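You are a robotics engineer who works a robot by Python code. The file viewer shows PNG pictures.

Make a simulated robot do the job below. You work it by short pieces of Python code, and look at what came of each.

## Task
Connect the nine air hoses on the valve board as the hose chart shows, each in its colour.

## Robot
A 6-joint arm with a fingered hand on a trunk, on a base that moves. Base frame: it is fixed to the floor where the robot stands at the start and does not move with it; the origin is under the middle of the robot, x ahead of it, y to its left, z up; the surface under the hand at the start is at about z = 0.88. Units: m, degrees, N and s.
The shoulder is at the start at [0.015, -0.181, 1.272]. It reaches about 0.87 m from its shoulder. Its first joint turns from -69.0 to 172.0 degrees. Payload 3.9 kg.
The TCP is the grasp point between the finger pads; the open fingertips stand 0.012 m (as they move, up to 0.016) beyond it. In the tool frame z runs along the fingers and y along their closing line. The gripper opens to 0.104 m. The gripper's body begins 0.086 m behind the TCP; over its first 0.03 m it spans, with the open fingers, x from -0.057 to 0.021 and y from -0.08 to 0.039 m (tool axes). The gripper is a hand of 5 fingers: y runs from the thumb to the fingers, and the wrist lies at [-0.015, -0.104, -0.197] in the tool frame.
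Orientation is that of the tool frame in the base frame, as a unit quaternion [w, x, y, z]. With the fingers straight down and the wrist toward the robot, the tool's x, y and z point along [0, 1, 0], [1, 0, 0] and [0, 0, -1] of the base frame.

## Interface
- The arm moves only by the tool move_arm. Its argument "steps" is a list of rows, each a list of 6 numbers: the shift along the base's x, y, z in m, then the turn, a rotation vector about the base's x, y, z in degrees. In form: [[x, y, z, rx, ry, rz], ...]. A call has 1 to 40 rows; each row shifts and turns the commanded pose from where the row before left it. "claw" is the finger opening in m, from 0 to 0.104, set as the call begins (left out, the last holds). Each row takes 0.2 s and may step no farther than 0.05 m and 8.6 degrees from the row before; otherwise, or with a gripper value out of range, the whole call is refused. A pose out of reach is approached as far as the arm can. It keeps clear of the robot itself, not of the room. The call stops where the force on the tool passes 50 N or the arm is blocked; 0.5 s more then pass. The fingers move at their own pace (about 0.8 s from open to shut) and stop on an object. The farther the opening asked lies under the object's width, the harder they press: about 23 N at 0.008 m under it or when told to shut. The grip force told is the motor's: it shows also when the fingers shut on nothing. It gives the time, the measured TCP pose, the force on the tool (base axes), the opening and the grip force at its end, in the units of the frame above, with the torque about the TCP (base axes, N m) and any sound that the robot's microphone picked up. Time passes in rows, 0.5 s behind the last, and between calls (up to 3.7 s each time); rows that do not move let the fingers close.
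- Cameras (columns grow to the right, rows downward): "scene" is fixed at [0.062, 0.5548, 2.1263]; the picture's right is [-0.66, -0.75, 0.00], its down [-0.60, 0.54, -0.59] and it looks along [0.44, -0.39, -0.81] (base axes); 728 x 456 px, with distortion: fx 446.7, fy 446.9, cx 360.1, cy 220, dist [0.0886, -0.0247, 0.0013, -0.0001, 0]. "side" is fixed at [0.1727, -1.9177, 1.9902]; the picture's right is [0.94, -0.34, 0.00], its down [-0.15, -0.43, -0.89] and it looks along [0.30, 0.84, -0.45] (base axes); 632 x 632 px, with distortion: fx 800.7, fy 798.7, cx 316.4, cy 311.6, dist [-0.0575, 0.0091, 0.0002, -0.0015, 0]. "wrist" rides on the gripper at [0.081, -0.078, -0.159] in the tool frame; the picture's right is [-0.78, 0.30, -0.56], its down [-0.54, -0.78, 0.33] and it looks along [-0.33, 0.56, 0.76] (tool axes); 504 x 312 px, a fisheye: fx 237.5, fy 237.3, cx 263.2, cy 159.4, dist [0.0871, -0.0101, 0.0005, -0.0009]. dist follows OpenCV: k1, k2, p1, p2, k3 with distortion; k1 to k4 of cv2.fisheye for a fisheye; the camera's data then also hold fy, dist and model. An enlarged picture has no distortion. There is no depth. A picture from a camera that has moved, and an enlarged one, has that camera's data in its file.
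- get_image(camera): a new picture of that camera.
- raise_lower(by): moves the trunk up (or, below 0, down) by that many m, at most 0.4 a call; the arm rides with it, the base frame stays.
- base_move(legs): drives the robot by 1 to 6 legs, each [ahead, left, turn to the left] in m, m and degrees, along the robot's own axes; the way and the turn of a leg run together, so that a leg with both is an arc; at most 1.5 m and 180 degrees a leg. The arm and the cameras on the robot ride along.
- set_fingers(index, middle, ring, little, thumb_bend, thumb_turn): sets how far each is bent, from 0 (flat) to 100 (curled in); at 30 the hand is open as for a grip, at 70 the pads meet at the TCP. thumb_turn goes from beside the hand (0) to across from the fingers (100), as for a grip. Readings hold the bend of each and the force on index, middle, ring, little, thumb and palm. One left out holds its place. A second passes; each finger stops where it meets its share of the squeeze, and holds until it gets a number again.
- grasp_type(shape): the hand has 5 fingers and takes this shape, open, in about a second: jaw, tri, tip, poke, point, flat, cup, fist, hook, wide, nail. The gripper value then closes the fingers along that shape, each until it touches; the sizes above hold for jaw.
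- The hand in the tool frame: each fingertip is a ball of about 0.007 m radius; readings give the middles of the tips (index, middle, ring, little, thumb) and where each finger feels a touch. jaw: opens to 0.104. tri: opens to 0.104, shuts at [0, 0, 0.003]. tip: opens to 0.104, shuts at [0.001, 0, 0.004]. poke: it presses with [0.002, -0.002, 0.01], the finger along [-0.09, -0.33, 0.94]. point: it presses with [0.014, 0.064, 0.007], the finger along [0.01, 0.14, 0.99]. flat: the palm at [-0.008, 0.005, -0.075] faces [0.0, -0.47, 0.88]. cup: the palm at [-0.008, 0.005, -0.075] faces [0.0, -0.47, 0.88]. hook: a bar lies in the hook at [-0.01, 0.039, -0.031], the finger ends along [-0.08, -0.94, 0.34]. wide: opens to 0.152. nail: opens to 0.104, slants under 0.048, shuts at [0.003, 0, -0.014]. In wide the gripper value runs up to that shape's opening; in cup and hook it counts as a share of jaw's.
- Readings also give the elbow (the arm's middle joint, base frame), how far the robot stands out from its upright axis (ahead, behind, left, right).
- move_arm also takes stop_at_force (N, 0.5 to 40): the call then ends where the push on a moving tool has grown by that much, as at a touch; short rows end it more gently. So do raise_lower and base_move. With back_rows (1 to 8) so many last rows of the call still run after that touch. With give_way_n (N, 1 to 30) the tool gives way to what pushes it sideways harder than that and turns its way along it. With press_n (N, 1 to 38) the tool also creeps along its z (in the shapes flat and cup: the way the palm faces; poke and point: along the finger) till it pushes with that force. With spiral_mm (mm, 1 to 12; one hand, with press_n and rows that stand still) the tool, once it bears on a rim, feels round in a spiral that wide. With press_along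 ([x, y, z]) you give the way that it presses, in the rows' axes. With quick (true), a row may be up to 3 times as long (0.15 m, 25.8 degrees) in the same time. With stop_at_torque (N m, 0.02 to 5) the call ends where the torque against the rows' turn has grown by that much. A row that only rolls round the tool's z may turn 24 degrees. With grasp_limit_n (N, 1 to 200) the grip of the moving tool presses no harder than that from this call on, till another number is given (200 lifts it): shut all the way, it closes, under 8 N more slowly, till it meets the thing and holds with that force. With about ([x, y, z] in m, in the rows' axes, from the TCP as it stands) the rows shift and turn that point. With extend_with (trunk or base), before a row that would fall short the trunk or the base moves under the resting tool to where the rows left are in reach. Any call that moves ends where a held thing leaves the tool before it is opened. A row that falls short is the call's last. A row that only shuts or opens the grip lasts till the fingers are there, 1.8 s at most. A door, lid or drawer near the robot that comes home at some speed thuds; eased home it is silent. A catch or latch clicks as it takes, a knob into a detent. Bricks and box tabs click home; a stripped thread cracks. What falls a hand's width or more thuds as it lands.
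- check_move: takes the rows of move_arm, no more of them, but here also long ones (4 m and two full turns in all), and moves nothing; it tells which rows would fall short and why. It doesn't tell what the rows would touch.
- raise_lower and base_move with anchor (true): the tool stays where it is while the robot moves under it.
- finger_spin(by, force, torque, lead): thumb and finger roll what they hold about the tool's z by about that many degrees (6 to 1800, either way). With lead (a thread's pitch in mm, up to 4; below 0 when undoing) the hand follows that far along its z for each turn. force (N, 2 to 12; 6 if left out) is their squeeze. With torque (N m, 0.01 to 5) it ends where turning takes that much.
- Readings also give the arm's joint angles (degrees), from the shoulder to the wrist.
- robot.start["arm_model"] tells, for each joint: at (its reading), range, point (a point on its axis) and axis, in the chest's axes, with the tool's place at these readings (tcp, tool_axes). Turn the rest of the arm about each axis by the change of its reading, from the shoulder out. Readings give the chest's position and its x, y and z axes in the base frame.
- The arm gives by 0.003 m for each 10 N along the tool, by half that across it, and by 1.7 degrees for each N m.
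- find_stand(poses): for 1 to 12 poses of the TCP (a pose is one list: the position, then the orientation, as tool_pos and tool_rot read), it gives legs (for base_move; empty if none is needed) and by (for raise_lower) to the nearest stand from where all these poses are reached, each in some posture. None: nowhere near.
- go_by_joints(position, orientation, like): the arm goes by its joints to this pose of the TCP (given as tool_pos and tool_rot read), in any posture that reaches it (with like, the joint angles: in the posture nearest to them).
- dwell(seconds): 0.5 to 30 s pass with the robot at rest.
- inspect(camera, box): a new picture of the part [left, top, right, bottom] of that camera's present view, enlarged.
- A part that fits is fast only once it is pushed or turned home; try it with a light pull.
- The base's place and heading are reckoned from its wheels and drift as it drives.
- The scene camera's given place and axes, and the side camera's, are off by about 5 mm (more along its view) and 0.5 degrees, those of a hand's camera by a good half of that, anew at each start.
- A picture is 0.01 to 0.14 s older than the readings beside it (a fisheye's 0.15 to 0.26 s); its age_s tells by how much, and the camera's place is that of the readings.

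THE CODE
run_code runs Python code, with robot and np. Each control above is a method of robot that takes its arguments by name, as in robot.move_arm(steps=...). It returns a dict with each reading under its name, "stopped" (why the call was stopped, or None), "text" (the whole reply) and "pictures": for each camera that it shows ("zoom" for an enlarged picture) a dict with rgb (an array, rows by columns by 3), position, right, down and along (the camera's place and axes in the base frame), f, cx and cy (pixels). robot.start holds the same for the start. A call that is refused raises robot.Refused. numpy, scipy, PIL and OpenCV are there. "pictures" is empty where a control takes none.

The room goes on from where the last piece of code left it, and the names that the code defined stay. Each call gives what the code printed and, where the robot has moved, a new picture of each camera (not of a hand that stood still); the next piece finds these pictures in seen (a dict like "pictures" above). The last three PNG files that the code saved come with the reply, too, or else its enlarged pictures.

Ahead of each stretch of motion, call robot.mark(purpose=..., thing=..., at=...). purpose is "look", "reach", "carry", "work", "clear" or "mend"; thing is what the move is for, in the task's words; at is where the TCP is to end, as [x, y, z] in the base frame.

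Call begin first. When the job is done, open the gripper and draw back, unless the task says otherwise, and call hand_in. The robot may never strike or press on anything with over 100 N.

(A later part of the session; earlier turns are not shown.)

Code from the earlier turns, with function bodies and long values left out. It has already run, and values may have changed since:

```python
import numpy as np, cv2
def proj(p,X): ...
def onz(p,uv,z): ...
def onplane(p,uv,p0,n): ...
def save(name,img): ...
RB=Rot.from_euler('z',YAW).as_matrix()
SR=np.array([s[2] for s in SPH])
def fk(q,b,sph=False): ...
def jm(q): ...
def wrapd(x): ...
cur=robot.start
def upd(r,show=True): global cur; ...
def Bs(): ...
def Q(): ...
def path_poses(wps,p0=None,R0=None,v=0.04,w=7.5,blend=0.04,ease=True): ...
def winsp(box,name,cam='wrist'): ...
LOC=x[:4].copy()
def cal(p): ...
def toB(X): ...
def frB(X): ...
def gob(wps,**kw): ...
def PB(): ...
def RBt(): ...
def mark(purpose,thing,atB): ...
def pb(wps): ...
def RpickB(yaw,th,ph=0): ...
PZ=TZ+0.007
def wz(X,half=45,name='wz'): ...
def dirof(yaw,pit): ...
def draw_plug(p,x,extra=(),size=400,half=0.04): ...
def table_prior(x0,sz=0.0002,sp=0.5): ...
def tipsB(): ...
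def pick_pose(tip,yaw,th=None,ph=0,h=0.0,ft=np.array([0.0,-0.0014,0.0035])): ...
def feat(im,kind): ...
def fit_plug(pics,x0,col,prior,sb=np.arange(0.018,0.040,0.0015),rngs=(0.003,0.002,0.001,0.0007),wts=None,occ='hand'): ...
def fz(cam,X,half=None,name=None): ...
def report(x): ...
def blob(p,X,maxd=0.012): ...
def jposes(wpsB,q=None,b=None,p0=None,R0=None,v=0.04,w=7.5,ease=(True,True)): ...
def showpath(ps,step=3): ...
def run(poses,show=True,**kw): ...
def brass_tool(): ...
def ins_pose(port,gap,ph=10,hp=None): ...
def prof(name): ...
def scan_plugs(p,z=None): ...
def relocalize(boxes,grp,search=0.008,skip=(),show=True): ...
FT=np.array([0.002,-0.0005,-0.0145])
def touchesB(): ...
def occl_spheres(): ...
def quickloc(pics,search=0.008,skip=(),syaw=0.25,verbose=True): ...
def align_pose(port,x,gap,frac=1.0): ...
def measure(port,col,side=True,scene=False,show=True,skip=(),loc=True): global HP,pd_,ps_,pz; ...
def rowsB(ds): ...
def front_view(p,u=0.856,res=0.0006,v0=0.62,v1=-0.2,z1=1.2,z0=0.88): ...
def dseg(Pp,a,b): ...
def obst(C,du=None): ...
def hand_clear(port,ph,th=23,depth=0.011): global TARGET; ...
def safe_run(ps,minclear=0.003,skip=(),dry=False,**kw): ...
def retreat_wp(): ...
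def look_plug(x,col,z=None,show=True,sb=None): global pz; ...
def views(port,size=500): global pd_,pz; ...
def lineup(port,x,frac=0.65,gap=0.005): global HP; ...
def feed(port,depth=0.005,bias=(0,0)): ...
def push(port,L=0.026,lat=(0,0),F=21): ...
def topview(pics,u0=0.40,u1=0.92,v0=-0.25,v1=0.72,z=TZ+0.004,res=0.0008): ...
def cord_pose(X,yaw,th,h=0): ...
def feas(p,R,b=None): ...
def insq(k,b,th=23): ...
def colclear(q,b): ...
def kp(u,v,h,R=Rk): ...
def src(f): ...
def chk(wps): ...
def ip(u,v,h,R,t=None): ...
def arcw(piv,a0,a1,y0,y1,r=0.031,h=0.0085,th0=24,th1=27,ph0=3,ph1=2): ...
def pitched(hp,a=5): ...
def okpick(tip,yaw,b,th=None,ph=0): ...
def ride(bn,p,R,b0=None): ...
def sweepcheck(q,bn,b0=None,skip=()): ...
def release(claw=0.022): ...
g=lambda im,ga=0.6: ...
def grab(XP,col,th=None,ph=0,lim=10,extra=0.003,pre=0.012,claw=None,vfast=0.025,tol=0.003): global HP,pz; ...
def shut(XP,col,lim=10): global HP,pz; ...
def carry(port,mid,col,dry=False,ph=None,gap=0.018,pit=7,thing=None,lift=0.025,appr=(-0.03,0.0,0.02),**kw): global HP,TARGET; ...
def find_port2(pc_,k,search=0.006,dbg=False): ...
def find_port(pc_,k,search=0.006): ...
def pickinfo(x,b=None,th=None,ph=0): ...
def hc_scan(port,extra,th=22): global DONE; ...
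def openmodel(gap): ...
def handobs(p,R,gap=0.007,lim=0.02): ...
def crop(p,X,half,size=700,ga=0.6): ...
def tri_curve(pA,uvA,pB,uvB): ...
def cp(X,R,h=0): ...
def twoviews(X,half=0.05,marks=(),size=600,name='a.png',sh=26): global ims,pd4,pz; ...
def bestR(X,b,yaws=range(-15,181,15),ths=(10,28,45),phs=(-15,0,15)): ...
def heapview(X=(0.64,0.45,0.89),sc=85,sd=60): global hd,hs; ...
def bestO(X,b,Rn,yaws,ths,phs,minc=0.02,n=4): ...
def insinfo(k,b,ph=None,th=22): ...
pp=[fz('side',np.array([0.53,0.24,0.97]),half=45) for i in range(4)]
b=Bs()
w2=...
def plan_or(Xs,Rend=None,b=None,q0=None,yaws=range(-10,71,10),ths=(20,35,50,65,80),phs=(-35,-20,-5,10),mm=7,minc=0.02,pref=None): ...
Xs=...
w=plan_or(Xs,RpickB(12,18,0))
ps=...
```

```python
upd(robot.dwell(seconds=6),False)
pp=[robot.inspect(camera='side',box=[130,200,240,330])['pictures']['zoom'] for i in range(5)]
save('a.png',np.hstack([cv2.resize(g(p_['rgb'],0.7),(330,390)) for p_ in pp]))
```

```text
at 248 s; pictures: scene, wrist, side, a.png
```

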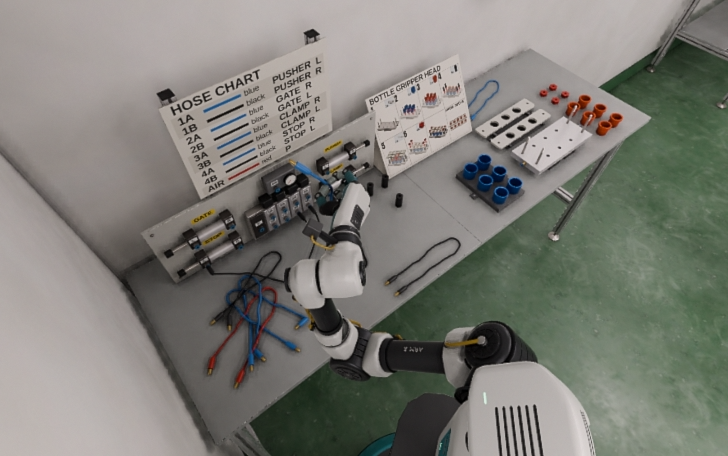

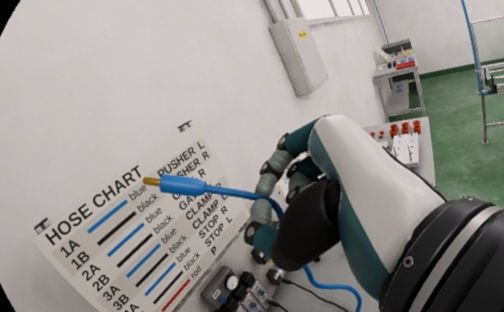

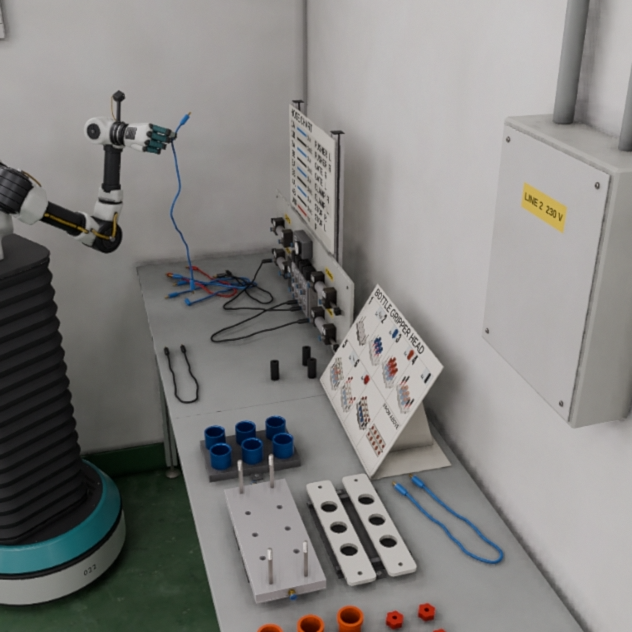

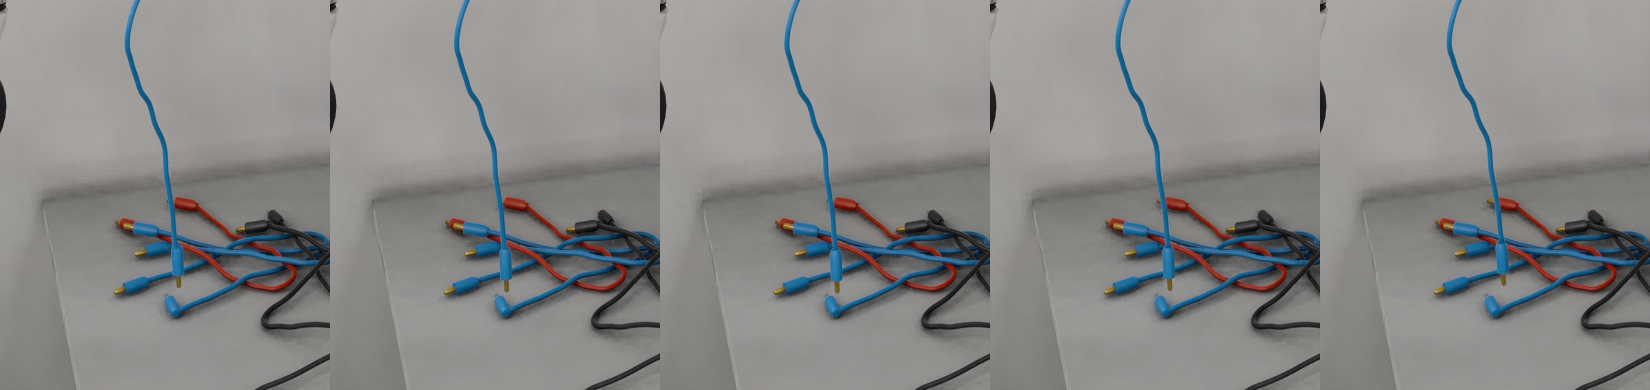

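```python
Xs=[(0.545,0.275,1.38),(0.545,0.24,1.325),(0.55,0.15,1.265),(0.55,0.03,1.14),(0.535,-0.06,1.025),(0.545,-0.105,0.945),(0.57,-0.105,0.90)]
w=plan_or(Xs,RpickB(12,18,0))
ps=jposes(w,v=0.04); mark('carry','blue hose: lay it along the front',w[-1][0]); ok=safe_run(ps,skip=('table',))
heapview((0.57,0.08,0.9),sc=110,sd=80)
```

```text
[((10, 80, -5), 19), ((10, 80, -5), 15), ((0, 80, -20), 19), ((-10, 65, -35), 12), ((0, 35, -35), 16), ((10, 20, -20), 22), (None, 31)]
  sim 23 rows ok True margin 12 maxstep 10 q [-35.  67.   0.  84.  21. -58. 141.] {}
    (0.55,0.26,1.42) (0.56,0.25,1.33) (0.56,0.15,1.27) (0.56,0.07,1.18) (0.56,-0.01,1.10) (0.54,-0.08,1.01) (0.55,-0.11,0.92) (0.57,-0.10,0.89)
t 253.7 p [0.5532, -0.153, 0.8838] F [0.1, -0.6, 0.3] T [0.02, 0.01, 0.01] gap 0.0003 grip 7.8 q [-38.3, 68.6, 0.0, 87.1, 21.3, -58.9, 144.6] | stop: None ["joints allow a turn about the tool's z of: [90.0, -40.0]"]
at 254 s; pictures: scene, wrist, side, a.png, b.png
```

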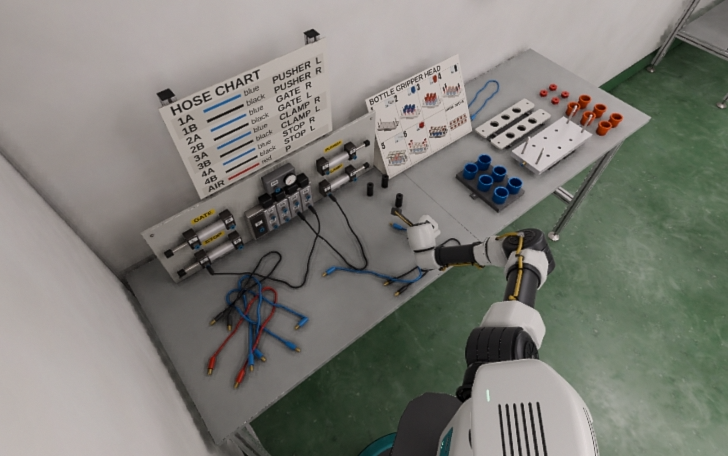

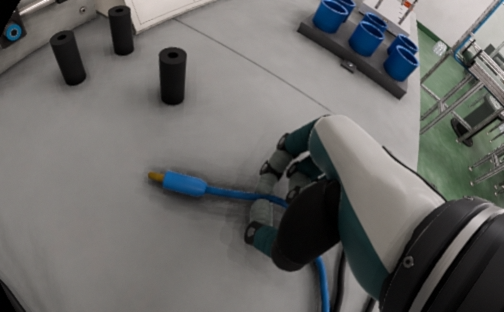

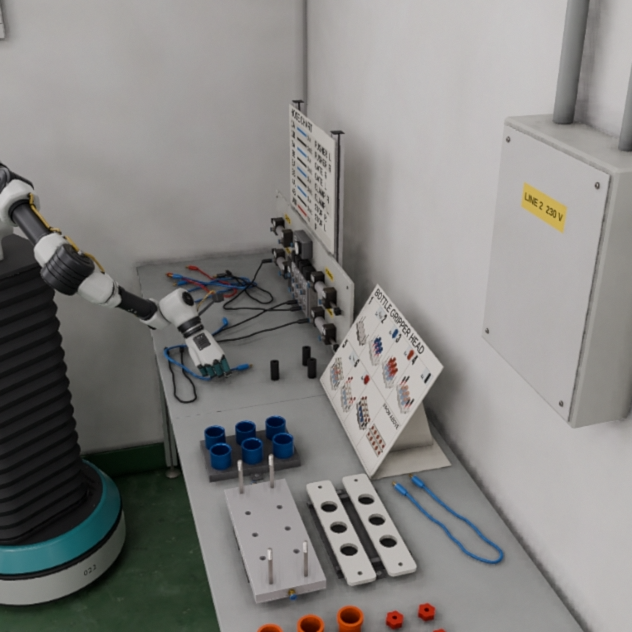

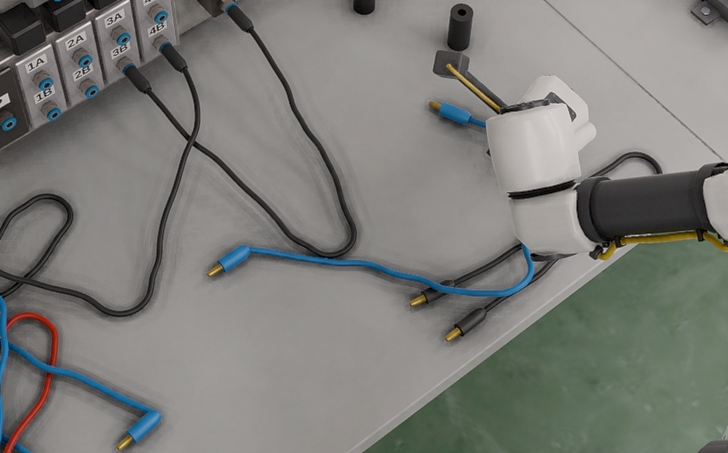

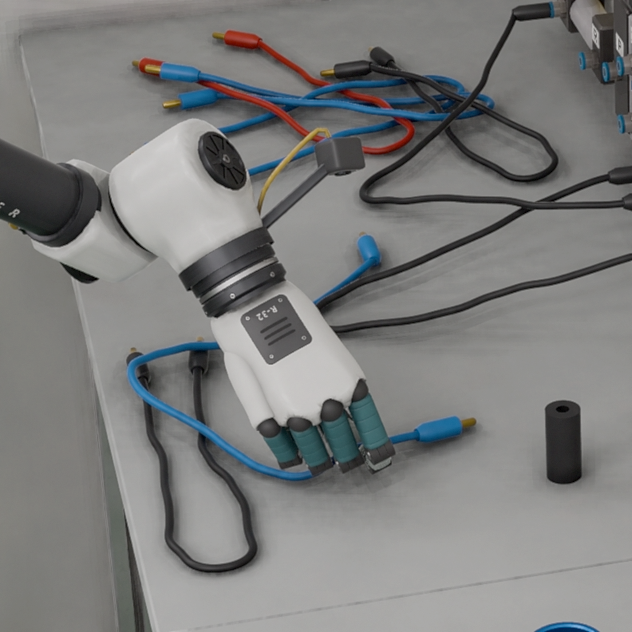

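```python
gob([(PB()+[0,0,-0.006],RBt())],v=0.006,stop_at_force=3)
mark('clear','let go of the blue cord',PB()+[0,0,0.02])
upd(robot.move_arm(steps=[[0]*6],claw=0.024))
pz=wz(np.array([0.625,-0.09,PZ]),half=70)
for o in scan_plugs(cal(pz)): print(o)
save('a.png',g(pz['rgb'],0.7))
```

```text
t 254.4 p [0.5532, -0.153, 0.8781] F [-0.7, -0.6, -0.1] T [0.03, -0.03, 0.04] gap 0.0003 grip 7.8 q [-35.8, 66.1, 0.0, 86.1, 19.9, -59.6, 142.3] | stop: None ["joints allow a turn about the tool's z of: [90.0, -50.0]"]
t 255.5 p [0.5531, -0.1531, 0.878] F [0.4, -1.0, 0.8] T [-0.02, -0.01, -0.03] gap 0.0248 grip 0.0 q [-35.8, 66.1, 0.0, 86.1, 19.9, -59.6, 142.3] | stop: None ['mean force: [-0.09, 0.23, 0.23]', "joints allow a turn about the tool's z of: [90.0, -50.0]"]
('blue', array([ 0.6487, -0.0748,  0.8889,  1.0196,  0.1249]), 54, 0.92)
at 256 s; pictures: scene, wrist, side, a.png
```

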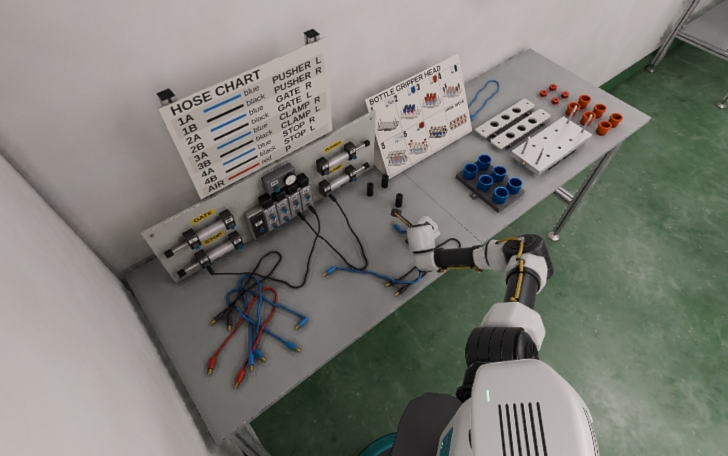

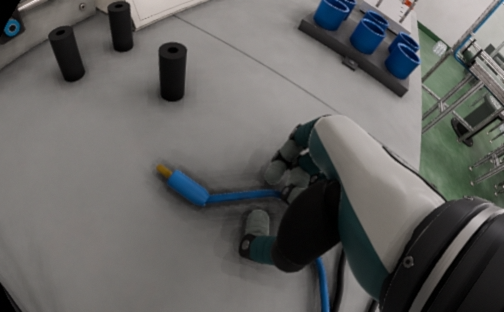

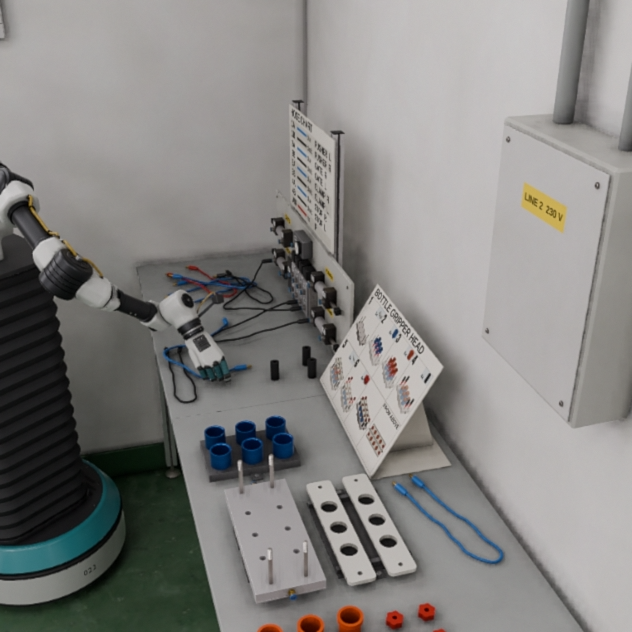

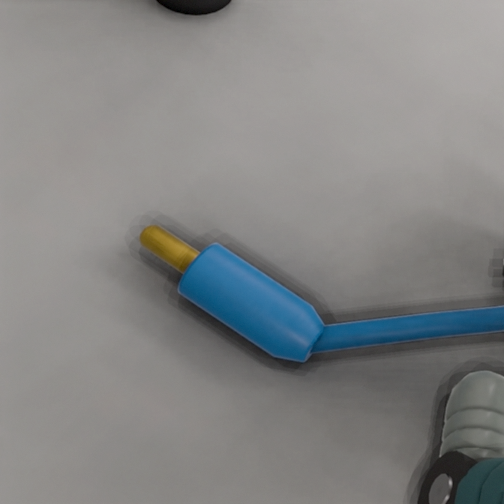

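```python
XP=np.array([0.6487,-0.0748,PZ,1.0,0]); pg=pick_pose(XP[:3],XP[3]+2,h=0.024,ft=FT)
mark('reach','blue hose plug',pick_pose(XP[:3],XP[3],ft=FT)[0])
ps=path_poses(pb([(PB()+[0.004,0,0.02],RBt()),pg]),v=0.025,blend=0.01); ok=safe_run(ps,skip=('table',))
XP=look_plug(XP,'blue')
```

```text
sim 4 rows ok True margin 28 maxstep 11 q [-16.  55.   0.  78.   9. -66. 141.] {}
    (0.57,-0.10,0.89) (0.62,-0.08,0.90)
t 256.7 p [0.6032, -0.1306, 0.8975] F [-0.3, -0.3, -0.1] T [0.0, -0.01, -0.02] gap 0.0241 grip 0.0 q [-17.3, 55.0, 0.0, 80.8, 8.7, -68.4, 141.5] | stop: None ["joints allow a turn about the tool's z of: [80.0, -70.0]"]
plug [ 0.6508 -0.078   0.889  -9.3673  0.0022] [8] moved [ 2.1 -3.2  0. ] -10.4 True
at 257 s; pictures: scene, wrist, side, o1.png
```

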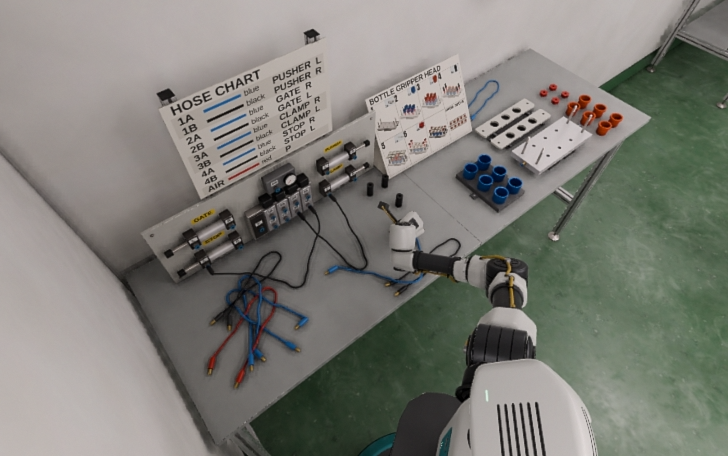

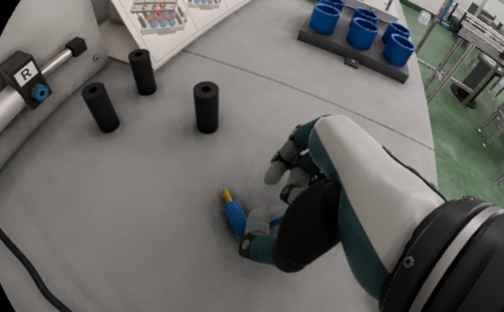

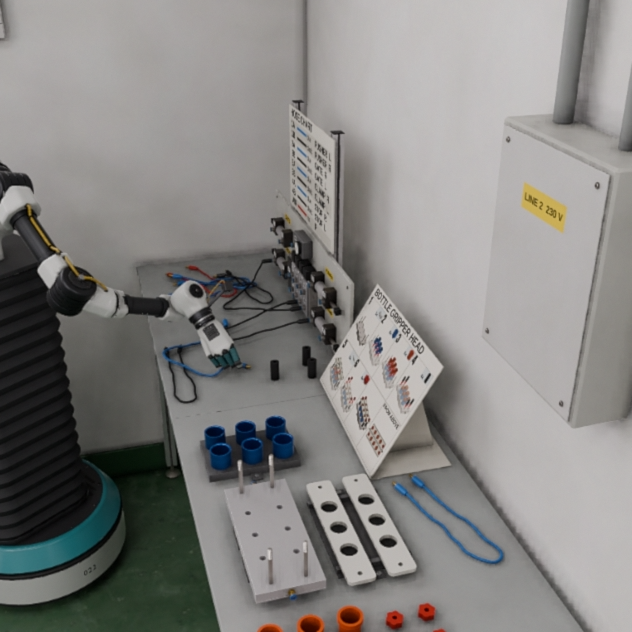

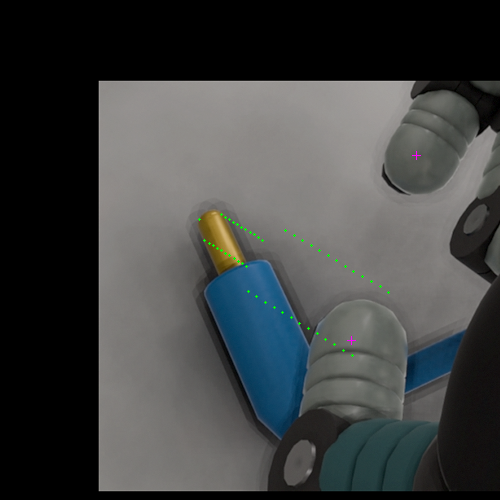

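```python
def look_plug(x,col,show=True,half=50,span=70):
    global pz
    x=np.array(x,float); pz=wz(x[:3]-0.022*dirof(x[3],0),half=half); pc_=cal(pz)
    c0=x[:3]-0.0075*dirof(x[3],0); b_=blob(pc_,c0,0.025); ok=b_ is not None
    X=onz(pc_,b_[0],PZ) if ok else c0; F=feat(pz['rgb'],col); sc=[]
    for yaw in np.arange(x[3]-span,x[3]+span+1,2):
        d=dirof(yaw,0); n_=np.cross([0,0,1],d); Pp=np.array([X-s*d+l*n_ for s in np.arange(0.011,0.024,0.002) for l in (-0.0055,-0.003,0,0.003,0.0055)])
        uv=proj(pc_,Pp).astype(np.float32); sc.append((cv2.remap(F,uv[:,:1].copy(),uv[:,1:].copy(),cv2.INTER_LINEAR).mean(),yaw))
    sc=np.array(sc); yaw=sc[sc[:,0]>sc[:,0].max()*0.97,1].mean()
    x0=np.r_[X+0.0075*dirof(yaw,0),yaw,0]; xp,n=fit_plug([pc_],x0,col,table_prior(x0))
    print('plug',xp,n,'moved',((xp[:3]-x[:3])*1000).round(1),round(wrapd(xp[3]-x[3]),1),ok)
    if show: save('o1.png',draw_plug(pc_,xp,tipsB()[[0,4]],size=500,half=0.05))
    return xp
XP=look_plug(XP,'blue')
for y in (-50,-45,-40,-35,-30):
    tip=XP[:3]-0.035*dirof(XP[3],0)+0.035*dirof(y,0); p,R=pick_pose(tip,y,ft=FT); print(y,okpick(tip,y,Bs()),handobs(p,R,0.024,0.05),chk([(p,R)])[:50])
```

```text
plug [  0.65    -0.0798   0.889  -42.0461   0.0891] [49] moved [-0.8 -1.8 -0. ] -32.7 True
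-50 None {} every row is in reach
-45 (16, 141, 25) {} every row is in reach
-40 (19, 134, 36) {} every row is in reach
-35 (21, 133, 43) {} every row is in reach
-30 (24, 134, 49) {} every row is in reach
at 257 s; pictures: scene, wrist, side, o1.png
```

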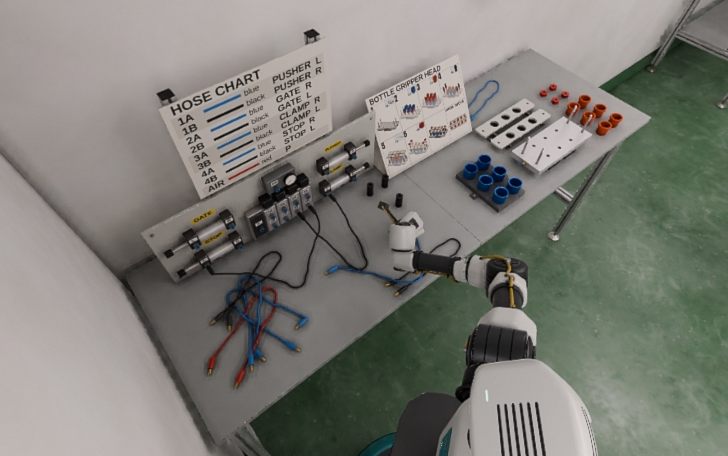

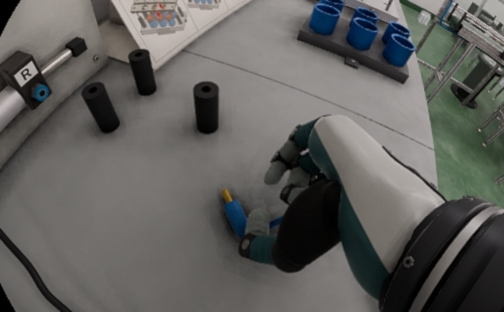

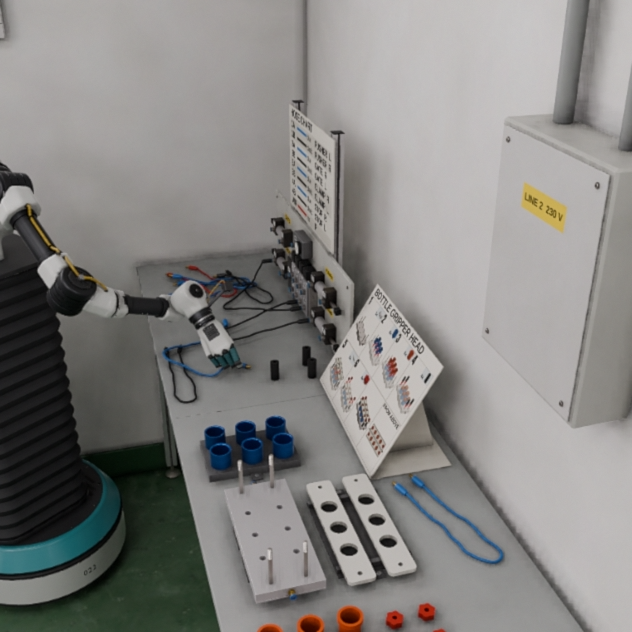

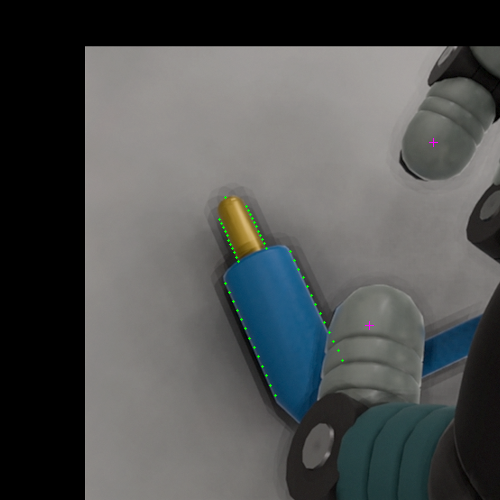

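```python
def obl(XP,hy,grip=0.034):
    "plug pose for grab() so that the hand's yaw is hy and the pinch lies grip behind the true tip"
    return np.r_[XP[:3]-grip*dirof(XP[3],0)+0.035*dirof(hy,0),hy,0]
XG=obl(XP,-37,0.033)
p,R=pick_pose(XG[:3],XG[3],h=0.02,ft=FT)
ps=jposes([(p,R)],v=0.025,ease=(True,False)); p2,R2=pick_pose(XG[:3],XG[3],h=0.008,ft=FT); p3,_=pick_pose(XG[:3],XG[3],h=-0.003,ft=FT)
ok=safe_run(ps,skip=('table',))
XP=look_plug(XP,'blue',span=20)
```

```text
sim 6 rows ok True margin 21 maxstep 8 q [ 23.  38.   0.  46.  -8. -89. 151.] {}
    (0.63,-0.10,0.90) (0.63,-0.06,0.90)
t 258.5 p [0.6148, -0.1156, 0.8934] F [-0.1, -0.1, 0.5] T [-0.02, -0.01, 0.01] gap 0.0241 grip 0.0 q [20.8, 37.4, 0.0, 49.2, -8.1, -91.6, 151.4] | stop: None ["joints allow a turn about the tool's z of: [30.0, -140.0]"]
code167:9: RuntimeWarning: Mean of empty slice.
  sc=np.array(sc); yaw=sc[sc[:,0]>sc[:,0].max()*0.97,1].mean()
numpy/_core/_methods.py:144: RuntimeWarning: invalid value encountered in scalar divide
  ret = ret.dtype.type(ret / rcount)
Traceback (most recent call last):
  File "code168", line 8, in <module>
    XP=look_plug(XP,'blue',span=20)
  File "code167", line 10, in look_plug
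    x0=np.r_[X+0.0075*dirof(yaw,0),yaw,0]; xp,n=fit_plug([pc_],x0,col,table_prior(x0))
                                                ~~~~~~~~^^^^^^^^^^^^^^^^^^^^^^^^^^^^^^
  File "code50", line 43, in fit_plug
    s=least_squares(res,x,x_scale=[0.001,0.001,0.001,2,2]); x=s.x
ValueError: Initial guess is outside of provided bounds
at 259 s; pictures: scene, wrist, side, 455_zoom.png
```

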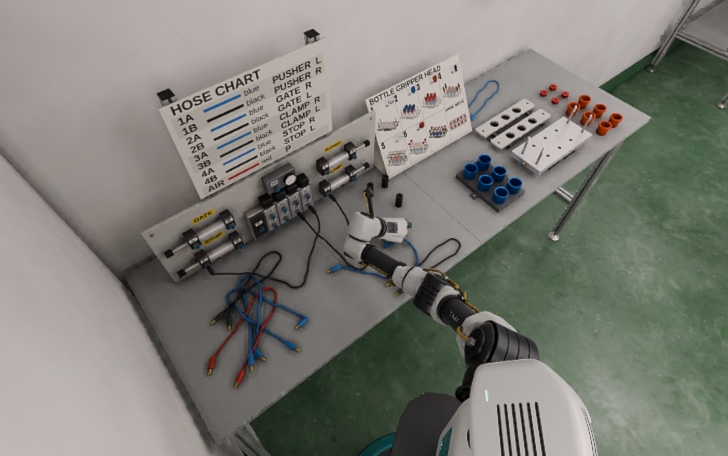

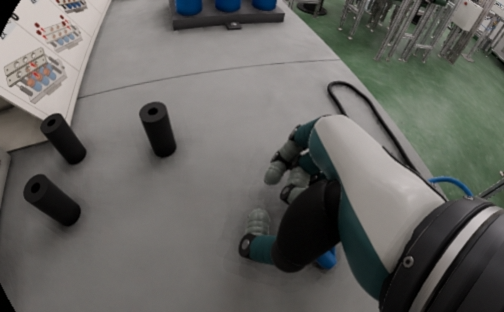

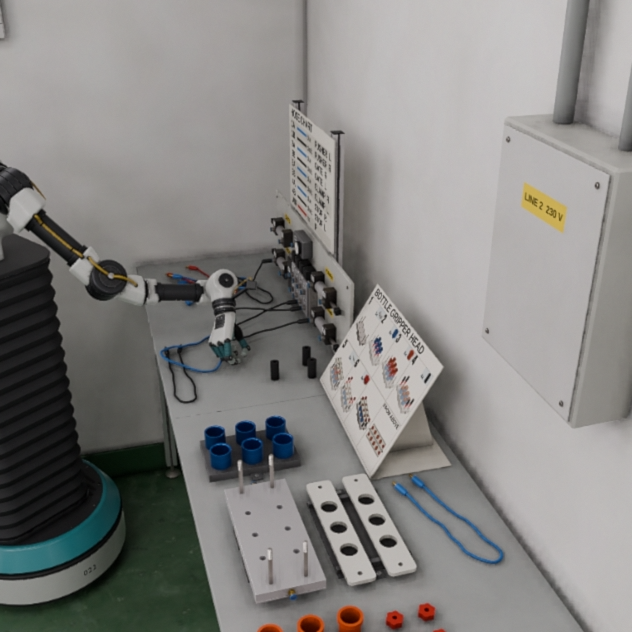

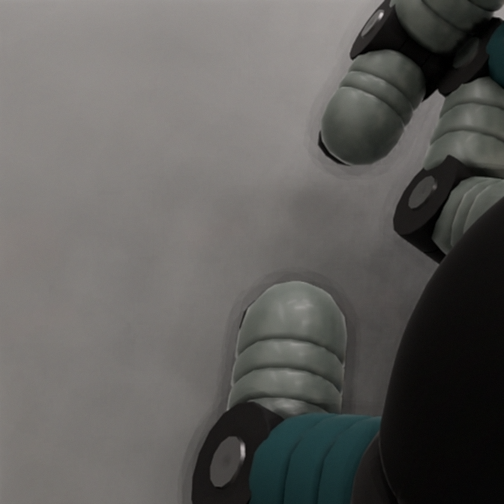

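```python
X=np.array([0.58,-0.02,PZ])
hs=fz('scene',X,half=60); hd=fz('side',X,half=45); pz=winsp([260,170,400,310],'wz')
save('a.png',g(hs['rgb'],0.7)); save('b.png',g(hd['rgb'],0.7)); save('c.png',g(pz['rgb'],0.6))
print(onz(cal(pz),((325-260)*3.6,(260-170)*3.6),PZ))
```

```text
[0.5905 0.0131 0.889 ]
at 259 s; pictures: a.png, b.png, c.png
```

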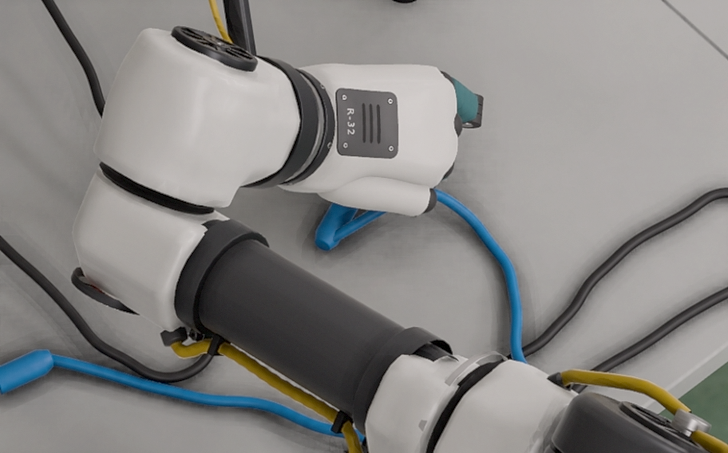

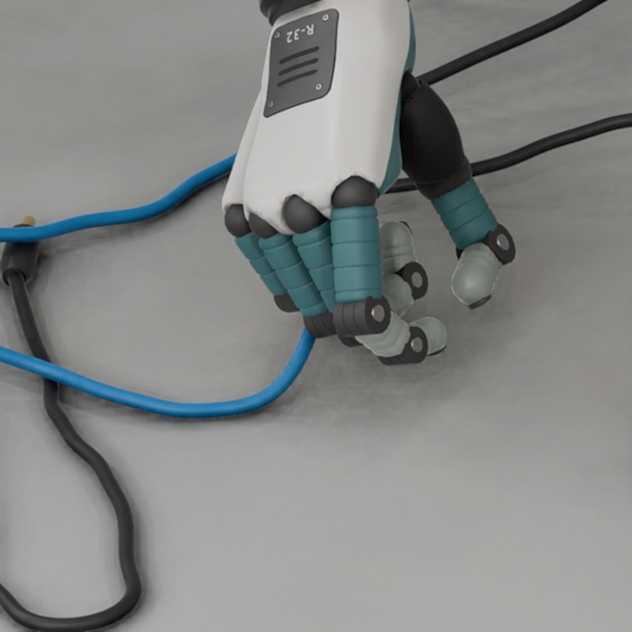

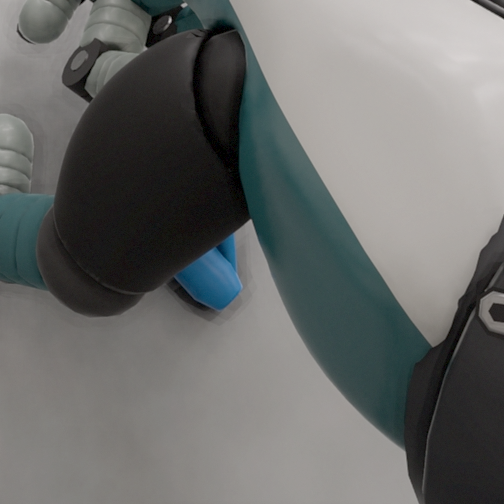

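```python
pc_=cal(hs)
for uv in [(325,243),(345,207),(360,225),(385,213),(440,197),(480,235),(510,275)]: print(uv,onz(pc_,uv,0.888).round(4))
pc_=cal(pz)
for uv in [(228,297),(195,260),(228,240)]: print(uv,onz(pc_,uv,0.889).round(4))
print(tri_curve(cal(hd),[(310,335),(280,385),(220,408),(120,395),(50,370)],cal(hs),[(385,213),(440,197),(465,213),(485,240),(510,275),(517,330),(520,360)]).round(3))
```

```text
(325, 243) [0.5862 0.0028 0.888 ]
(345, 207) [ 0.5971 -0.0207  0.888 ]
(360, 225) [ 0.5833 -0.0196  0.888 ]
(385, 213) [ 0.5808 -0.0353  0.888 ]
(440, 197) [ 0.5701 -0.0657  0.888 ]
(480, 235) [ 0.5385 -0.0665  0.888 ]
(510, 275) [ 0.5098 -0.0622  0.888 ]
(228, 297) [0.5888 0.007  0.889 ]
(195, 260) [ 0.5929 -0.0038  0.889 ]
(228, 240) [ 0.5816 -0.0054  0.889 ]
[[ 0.572 -0.047  0.899  0.   ]
 [ 0.556 -0.068  0.891  0.   ]
 [ 0.532 -0.068  0.885  0.   ]
 [ 0.497 -0.053  0.889  0.   ]
 [ 0.473 -0.034  0.893  0.   ]]
at 259 s; pictures: none, as the robot has not moved
```

```python
tiw=np.array([0.0,0.0485,0.001]); Rw=RpickB(25,18,8)
w=[(PB()+[0,0,0.022],RBt()),ip(0.593,-0.037,0.04,Rw,tiw)]
ps=jposes(w,v=0.03); mark('mend','blue hose plug: swing it out from its cord',w[-1][0])
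ok=safe_run(ps,skip=('table',),claw=0.085); tiw=np.array(cur['fingertips'][0]); print(tiw,tipsB().round(3))
XP=look_plug(np.array([0.606,-0.038,PZ,-66,0]),'blue',half=55)
```

```text
Traceback (most recent call last):
  File "code171", line 3, in <module>
    ps=jposes(w,v=0.03); mark('mend','blue hose plug: swing it out from its cord',w[-1][0])
  File "code57", line 14, in jposes
    Rl=Rl if R is None else R; qs.append(keyq(Rl,p,b,qs[-1]))
                                         ~~~~^^^^^^^^^^^^^^^
  File "code57", line 7, in keyq
    if not ok: raise RuntimeError('no IK at %s'%toB(p))
               ^^^^^^^^^^^^^^^^^^^^^^^^^^^^^^^^^^^^^^^^
RuntimeError: no IK at [0.5725 0.0063 0.9297]
at 259 s; pictures: none, as the robot has not moved
```

```python
for yaw in (-10,0,10,20,30):
    o=[]
    for th in (15,28,38):
        for ph in (2,7):
            R_=RpickB(yaw,th,ph); qs=[feas(*ip(u,v,h,R_,tiw)) for u,v,h in ((0.593,-0.037,0.04),(0.593,-0.037,0.009),(0.618,0.008,0.009))]
            o.append((th,ph,[None if q is None else round(jm(q)) for q in qs]))
    print(yaw,o)
print(Bs(),toB([Bs()[0],Bs()[1],0]))
```

```text
-10 [(15, 2, [16, 21, 20]), (15, 7, [18, 22, 20]), (28, 2, [23, 28, 27]), (28, 7, [23, 25, 27]), (38, 2, [18, 19, 23]), (38, 7, [14, 15, 21])]
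0 [(15, 2, [21, 25, 24]), (15, 7, [25, 28, 24]), (28, 2, [28, 30, 32]), (28, 7, [22, 26, 33]), (38, 2, [17, 19, 26]), (38, 7, [11, 15, 24])]
10 [(15, 2, [29, 32, 29]), (15, 7, [35, 35, 29]), (28, 2, [24, 30, 39]), (28, 7, [14, 26, 37]), (38, 2, [12, 18, 28]), (38, 7, [2, 13, 25])]
20 [(15, 2, [39, 41, 35]), (15, 7, [None, 42, 36]), (28, 2, [None, 27, 41]), (28, 7, [None, 21, 39]), (38, 2, [None, 13, 27]), (38, 7, [None, 6, 25])]
30 [(15, 2, [None, 35, 43]), (15, 7, [None, 28, 45]), (28, 2, [None, 19, 41]), (28, 7, [None, None, 38]), (38, 2, [None, 2, 25]), (38, 7, [None, None, 22])]
[-0.0073, 0.3402, 29.4, 1.3462] [-0.028   0.342   0.0025]
at 259 s; pictures: none, as the robot has not moved
```

```python
Rw=RpickB(8,15,7)
w=[(PB()+[0,0,0.02],RBt()),ip(0.593,-0.037,0.038,Rw,tiw)]
ps=jposes(w,v=0.03); mark('mend','blue hose plug: swing it out from its cord',w[-1][0])
ok=safe_run(ps,skip=('table',),claw=0.085); tiw=np.array(cur['fingertips'][0]); print(tiw,tipsB().round(3))
XP=look_plug(np.array([0.606,-0.038,PZ,-66,0]),'blue',half=55)
```

```text
sim 9 rows ok True margin 22 maxstep 9 q [-16.  60.   0.  96.  26. -83. 133.] {}
    (0.65,-0.05,0.95) (0.63,-0.02,0.96) (0.59,0.01,0.93)
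t 260.7 p [0.5773, -0.0397, 0.923] F [0.7, -0.6, -0.6] T [0.03, -0.02, -0.02] gap 0.0864 grip 0.1 q [-16.6, 59.1, 0.0, 97.1, 24.7, -84.3, 133.6] | stop: None ["joints allow a turn about the tool's z of: [80.0, -20.0]"]
[-0.0006  0.0494  0.0047] [[ 0.593 -0.037  0.915]
 [ 0.566  0.006  0.97 ]
 [ 0.547  0.007  0.973]
 [ 0.535  0.005  0.977]
 [ 0.58   0.061  0.929]]
plug [  0.6024  -0.0307   0.889  -68.5539   0.0564] [46] moved [-3.6  7.3 -0. ] -2.6 True
at 261 s; pictures: scene, wrist, side, o1.png
```

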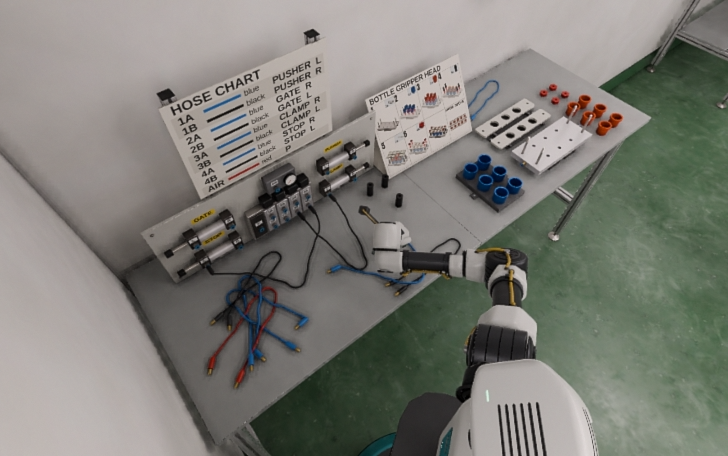

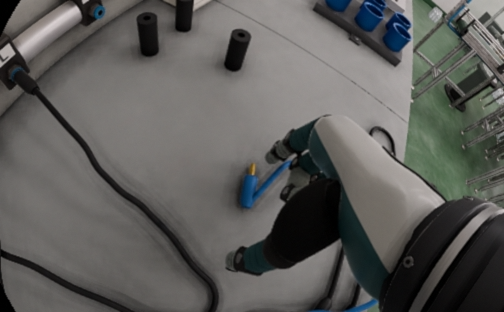

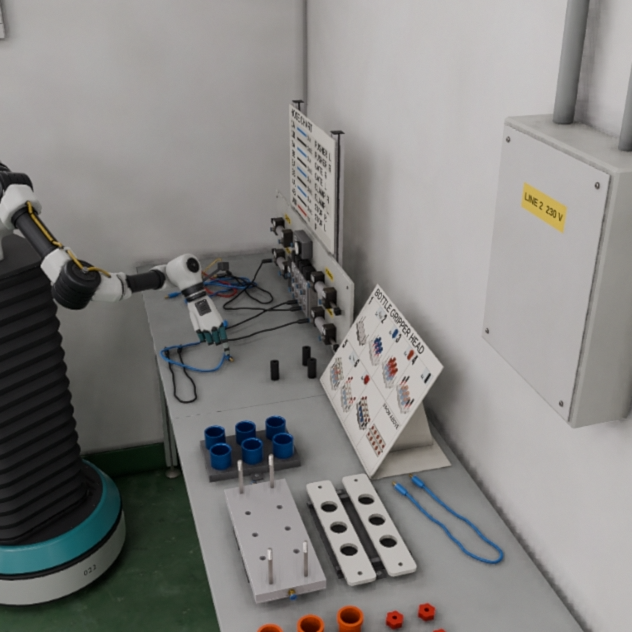

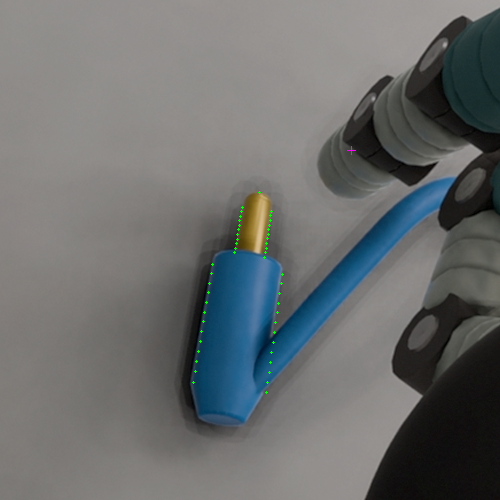

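```python
piv=XP[:3]-0.047*dirof(XP[3],0); print(piv,[(y,okpick(piv+0.047*dirof(y,0),y,Bs())) for y in (10,20,30,40,50,60)])
def arc2(piv,As,rs,Rs,h=0.0088): return [ip(*(piv+r*dirof(a,0))[:2],h,R_,tiw) for a,r,R_ in zip(As,rs,Rs)]
As=np.linspace(-86,10,8); rs=np.interp(As,[-86,-45,10],[0.041,0.032,0.030]); Rs=[RpickB(8+10*s,15+3*s,7) for s in np.linspace(0,1,8)]
w=arc2(piv,As,rs,Rs)
a=path_poses(pb([(w[0][0]+[0,0,0.012],w[0][1]),w[0]]),v=0.008,blend=0.002,ease=False)
ps=a+[(frB(p),RB@R) for p,R in w[1:]]
ok=safe_run(ps,skip=('table',),stop_at_force=4); print(tipsB()[[0,4]].round(4),touchesB())
XP=look_plug(np.r_[piv+0.047*dirof(34,0),34,0],'blue')
```

```text
[0.5852 0.0131 0.889 ] [(10, (37, 150, 85)), (20, (39, 166, 87)), (30, (41, 184, 88)), (40, (38, 201, 87)), (50, (34, 215, 85)), (60, (32, 224, 82))]
  sim 11 rows ok True margin 31 maxstep 2 q [ -8.  47.   0.  93.  12. -79. 121.] {}
    (0.58,0.02,0.91) (0.59,0.02,0.90) (0.60,0.04,0.90) (0.60,0.06,0.90)
t 264.8 p [0.595, 0.0106, 0.899] F [0.3, 0.0, -0.1] T [-0.01, -0.01, 0.01] gap 0.0821 grip 0.1 q [-8.6, 45.8, 0.0, 93.8, 10.8, -81.3, 120.2] | stop: None ["joints allow a turn about the tool's z of: [90.0, -70.0]"]
[[0.6152 0.0177 0.8918]
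 [0.5851 0.1108 0.9049]] []
plug [  0.627    0.0214   0.8889 -30.7915   0.1436] [51] moved [  2.8 -18.   -0. ] -64.8 True
at 265 s; pictures: scene, wrist, side, o1.png
```

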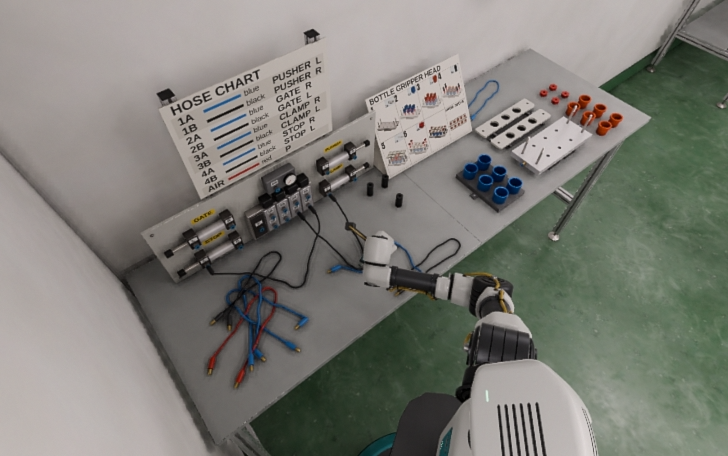

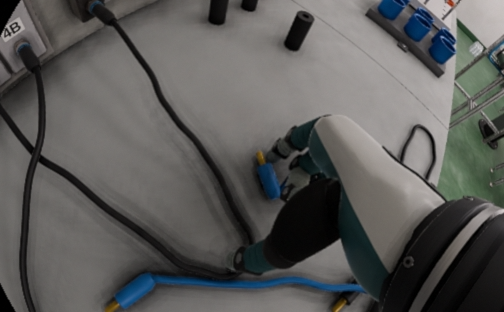

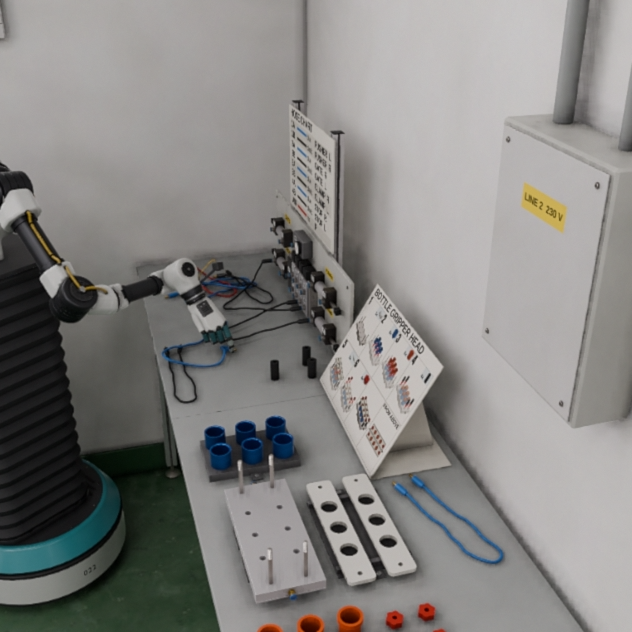

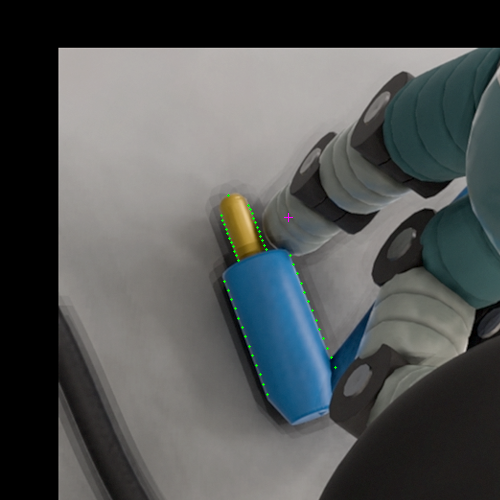

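```python
pa=winsp([170,110,330,290],'a'); pa['loc']=LOC.copy()
tv=topview([cal(pa)],u0=0.54,u1=0.70,v0=-0.06,v1=0.13,z=0.886,res=0.0003); save('a.png',tv)
hd=fz('side',np.array([0.58,0.0,PZ]),half=35); save('b.png',g(hd['rgb'],0.7))
print([(y,okpick(obl(XP,y)[:3],y,Bs())) for y in (-35,-30,-25,-20,-10)])
```

```text
[(-35, (17, 97, 59)), (-30, (18, 98, 63)), (-25, (20, 99, 67)), (-20, (23, 102, 70)), (-10, (28, 110, 77))]
at 265 s; pictures: a.png, b.png
```

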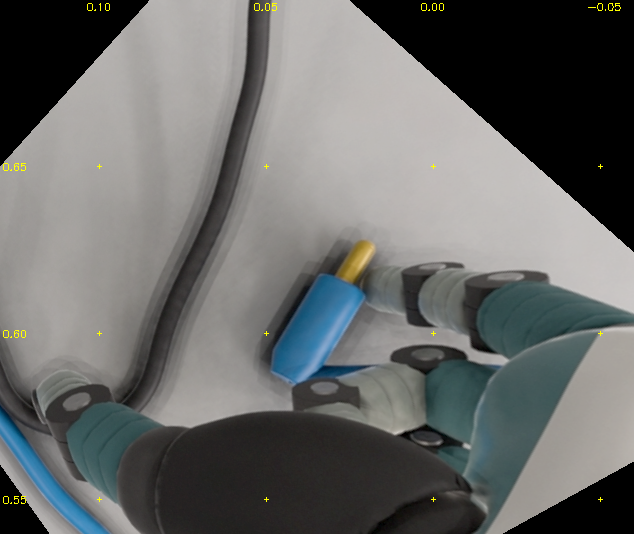

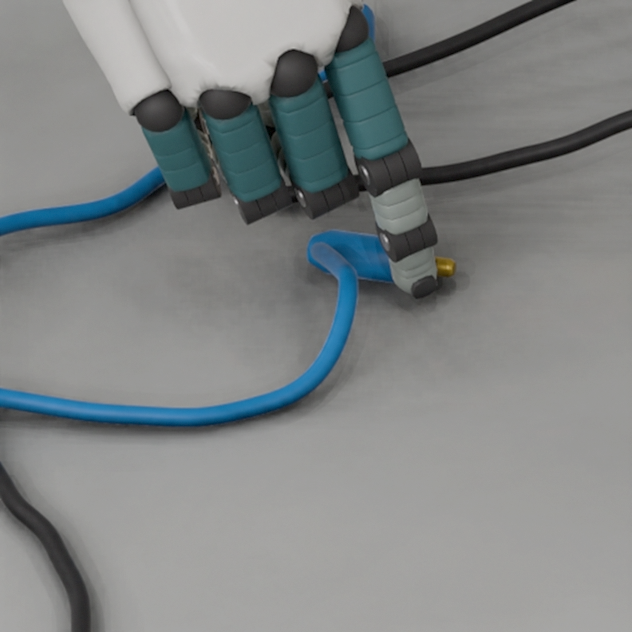

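```python
ttw=np.array(cur['fingertips'][4]); print(ttw)
c=XP[:3]-0.017*dirof(XP[3],0); As=np.linspace(106,188,7); Rs=[RpickB(15+22*s,17+5*s,-6) for s in np.linspace(0,1,7)]
w=[ip(*(c+0.0265*dirof(a,0))[:2],0.0088,R_,ttw) for a,R_ in zip(As,Rs)]
a=jposes([(PB()+[0,-0.003,0.02],RBt()),(w[0][0]+[0,0,0.022],w[0][1])],v=0.025)
b_=path_poses(pb([w[0]]),p0=a[-1][0],R0=a[-1][1],v=0.008,ease=False)
mark('mend','blue hose plug: swing it straight',w[-1][0])
ok=safe_run(a,skip=('table',))
XP=look_plug(XP,'blue',half=55)
```

```text
[ 0.0006 -0.0502  0.0029]
  sim 5 rows ok True margin 34 maxstep 6 q [ -6.  46.   0.  86.   0. -81. 119.] {}
    (0.60,0.05,0.92) (0.62,0.01,0.92)
t 266.1 p [0.6087, -0.046, 0.9172] F [0.0, 0.4, -1.0] T [-0.02, 0.02, -0.01] gap 0.0821 grip 0.0 q [-6.2, 45.7, 0.0, 87.3, -0.2, -82.8, 118.3] | stop: None ["joints allow a turn about the tool's z of: [90.0, -70.0]"]
plug [  0.6255   0.017    0.889  -31.5416   0.0835] [44] moved [-1.5 -4.3  0. ] -0.8 True
at 266 s; pictures: scene, wrist, side, o1.png
```

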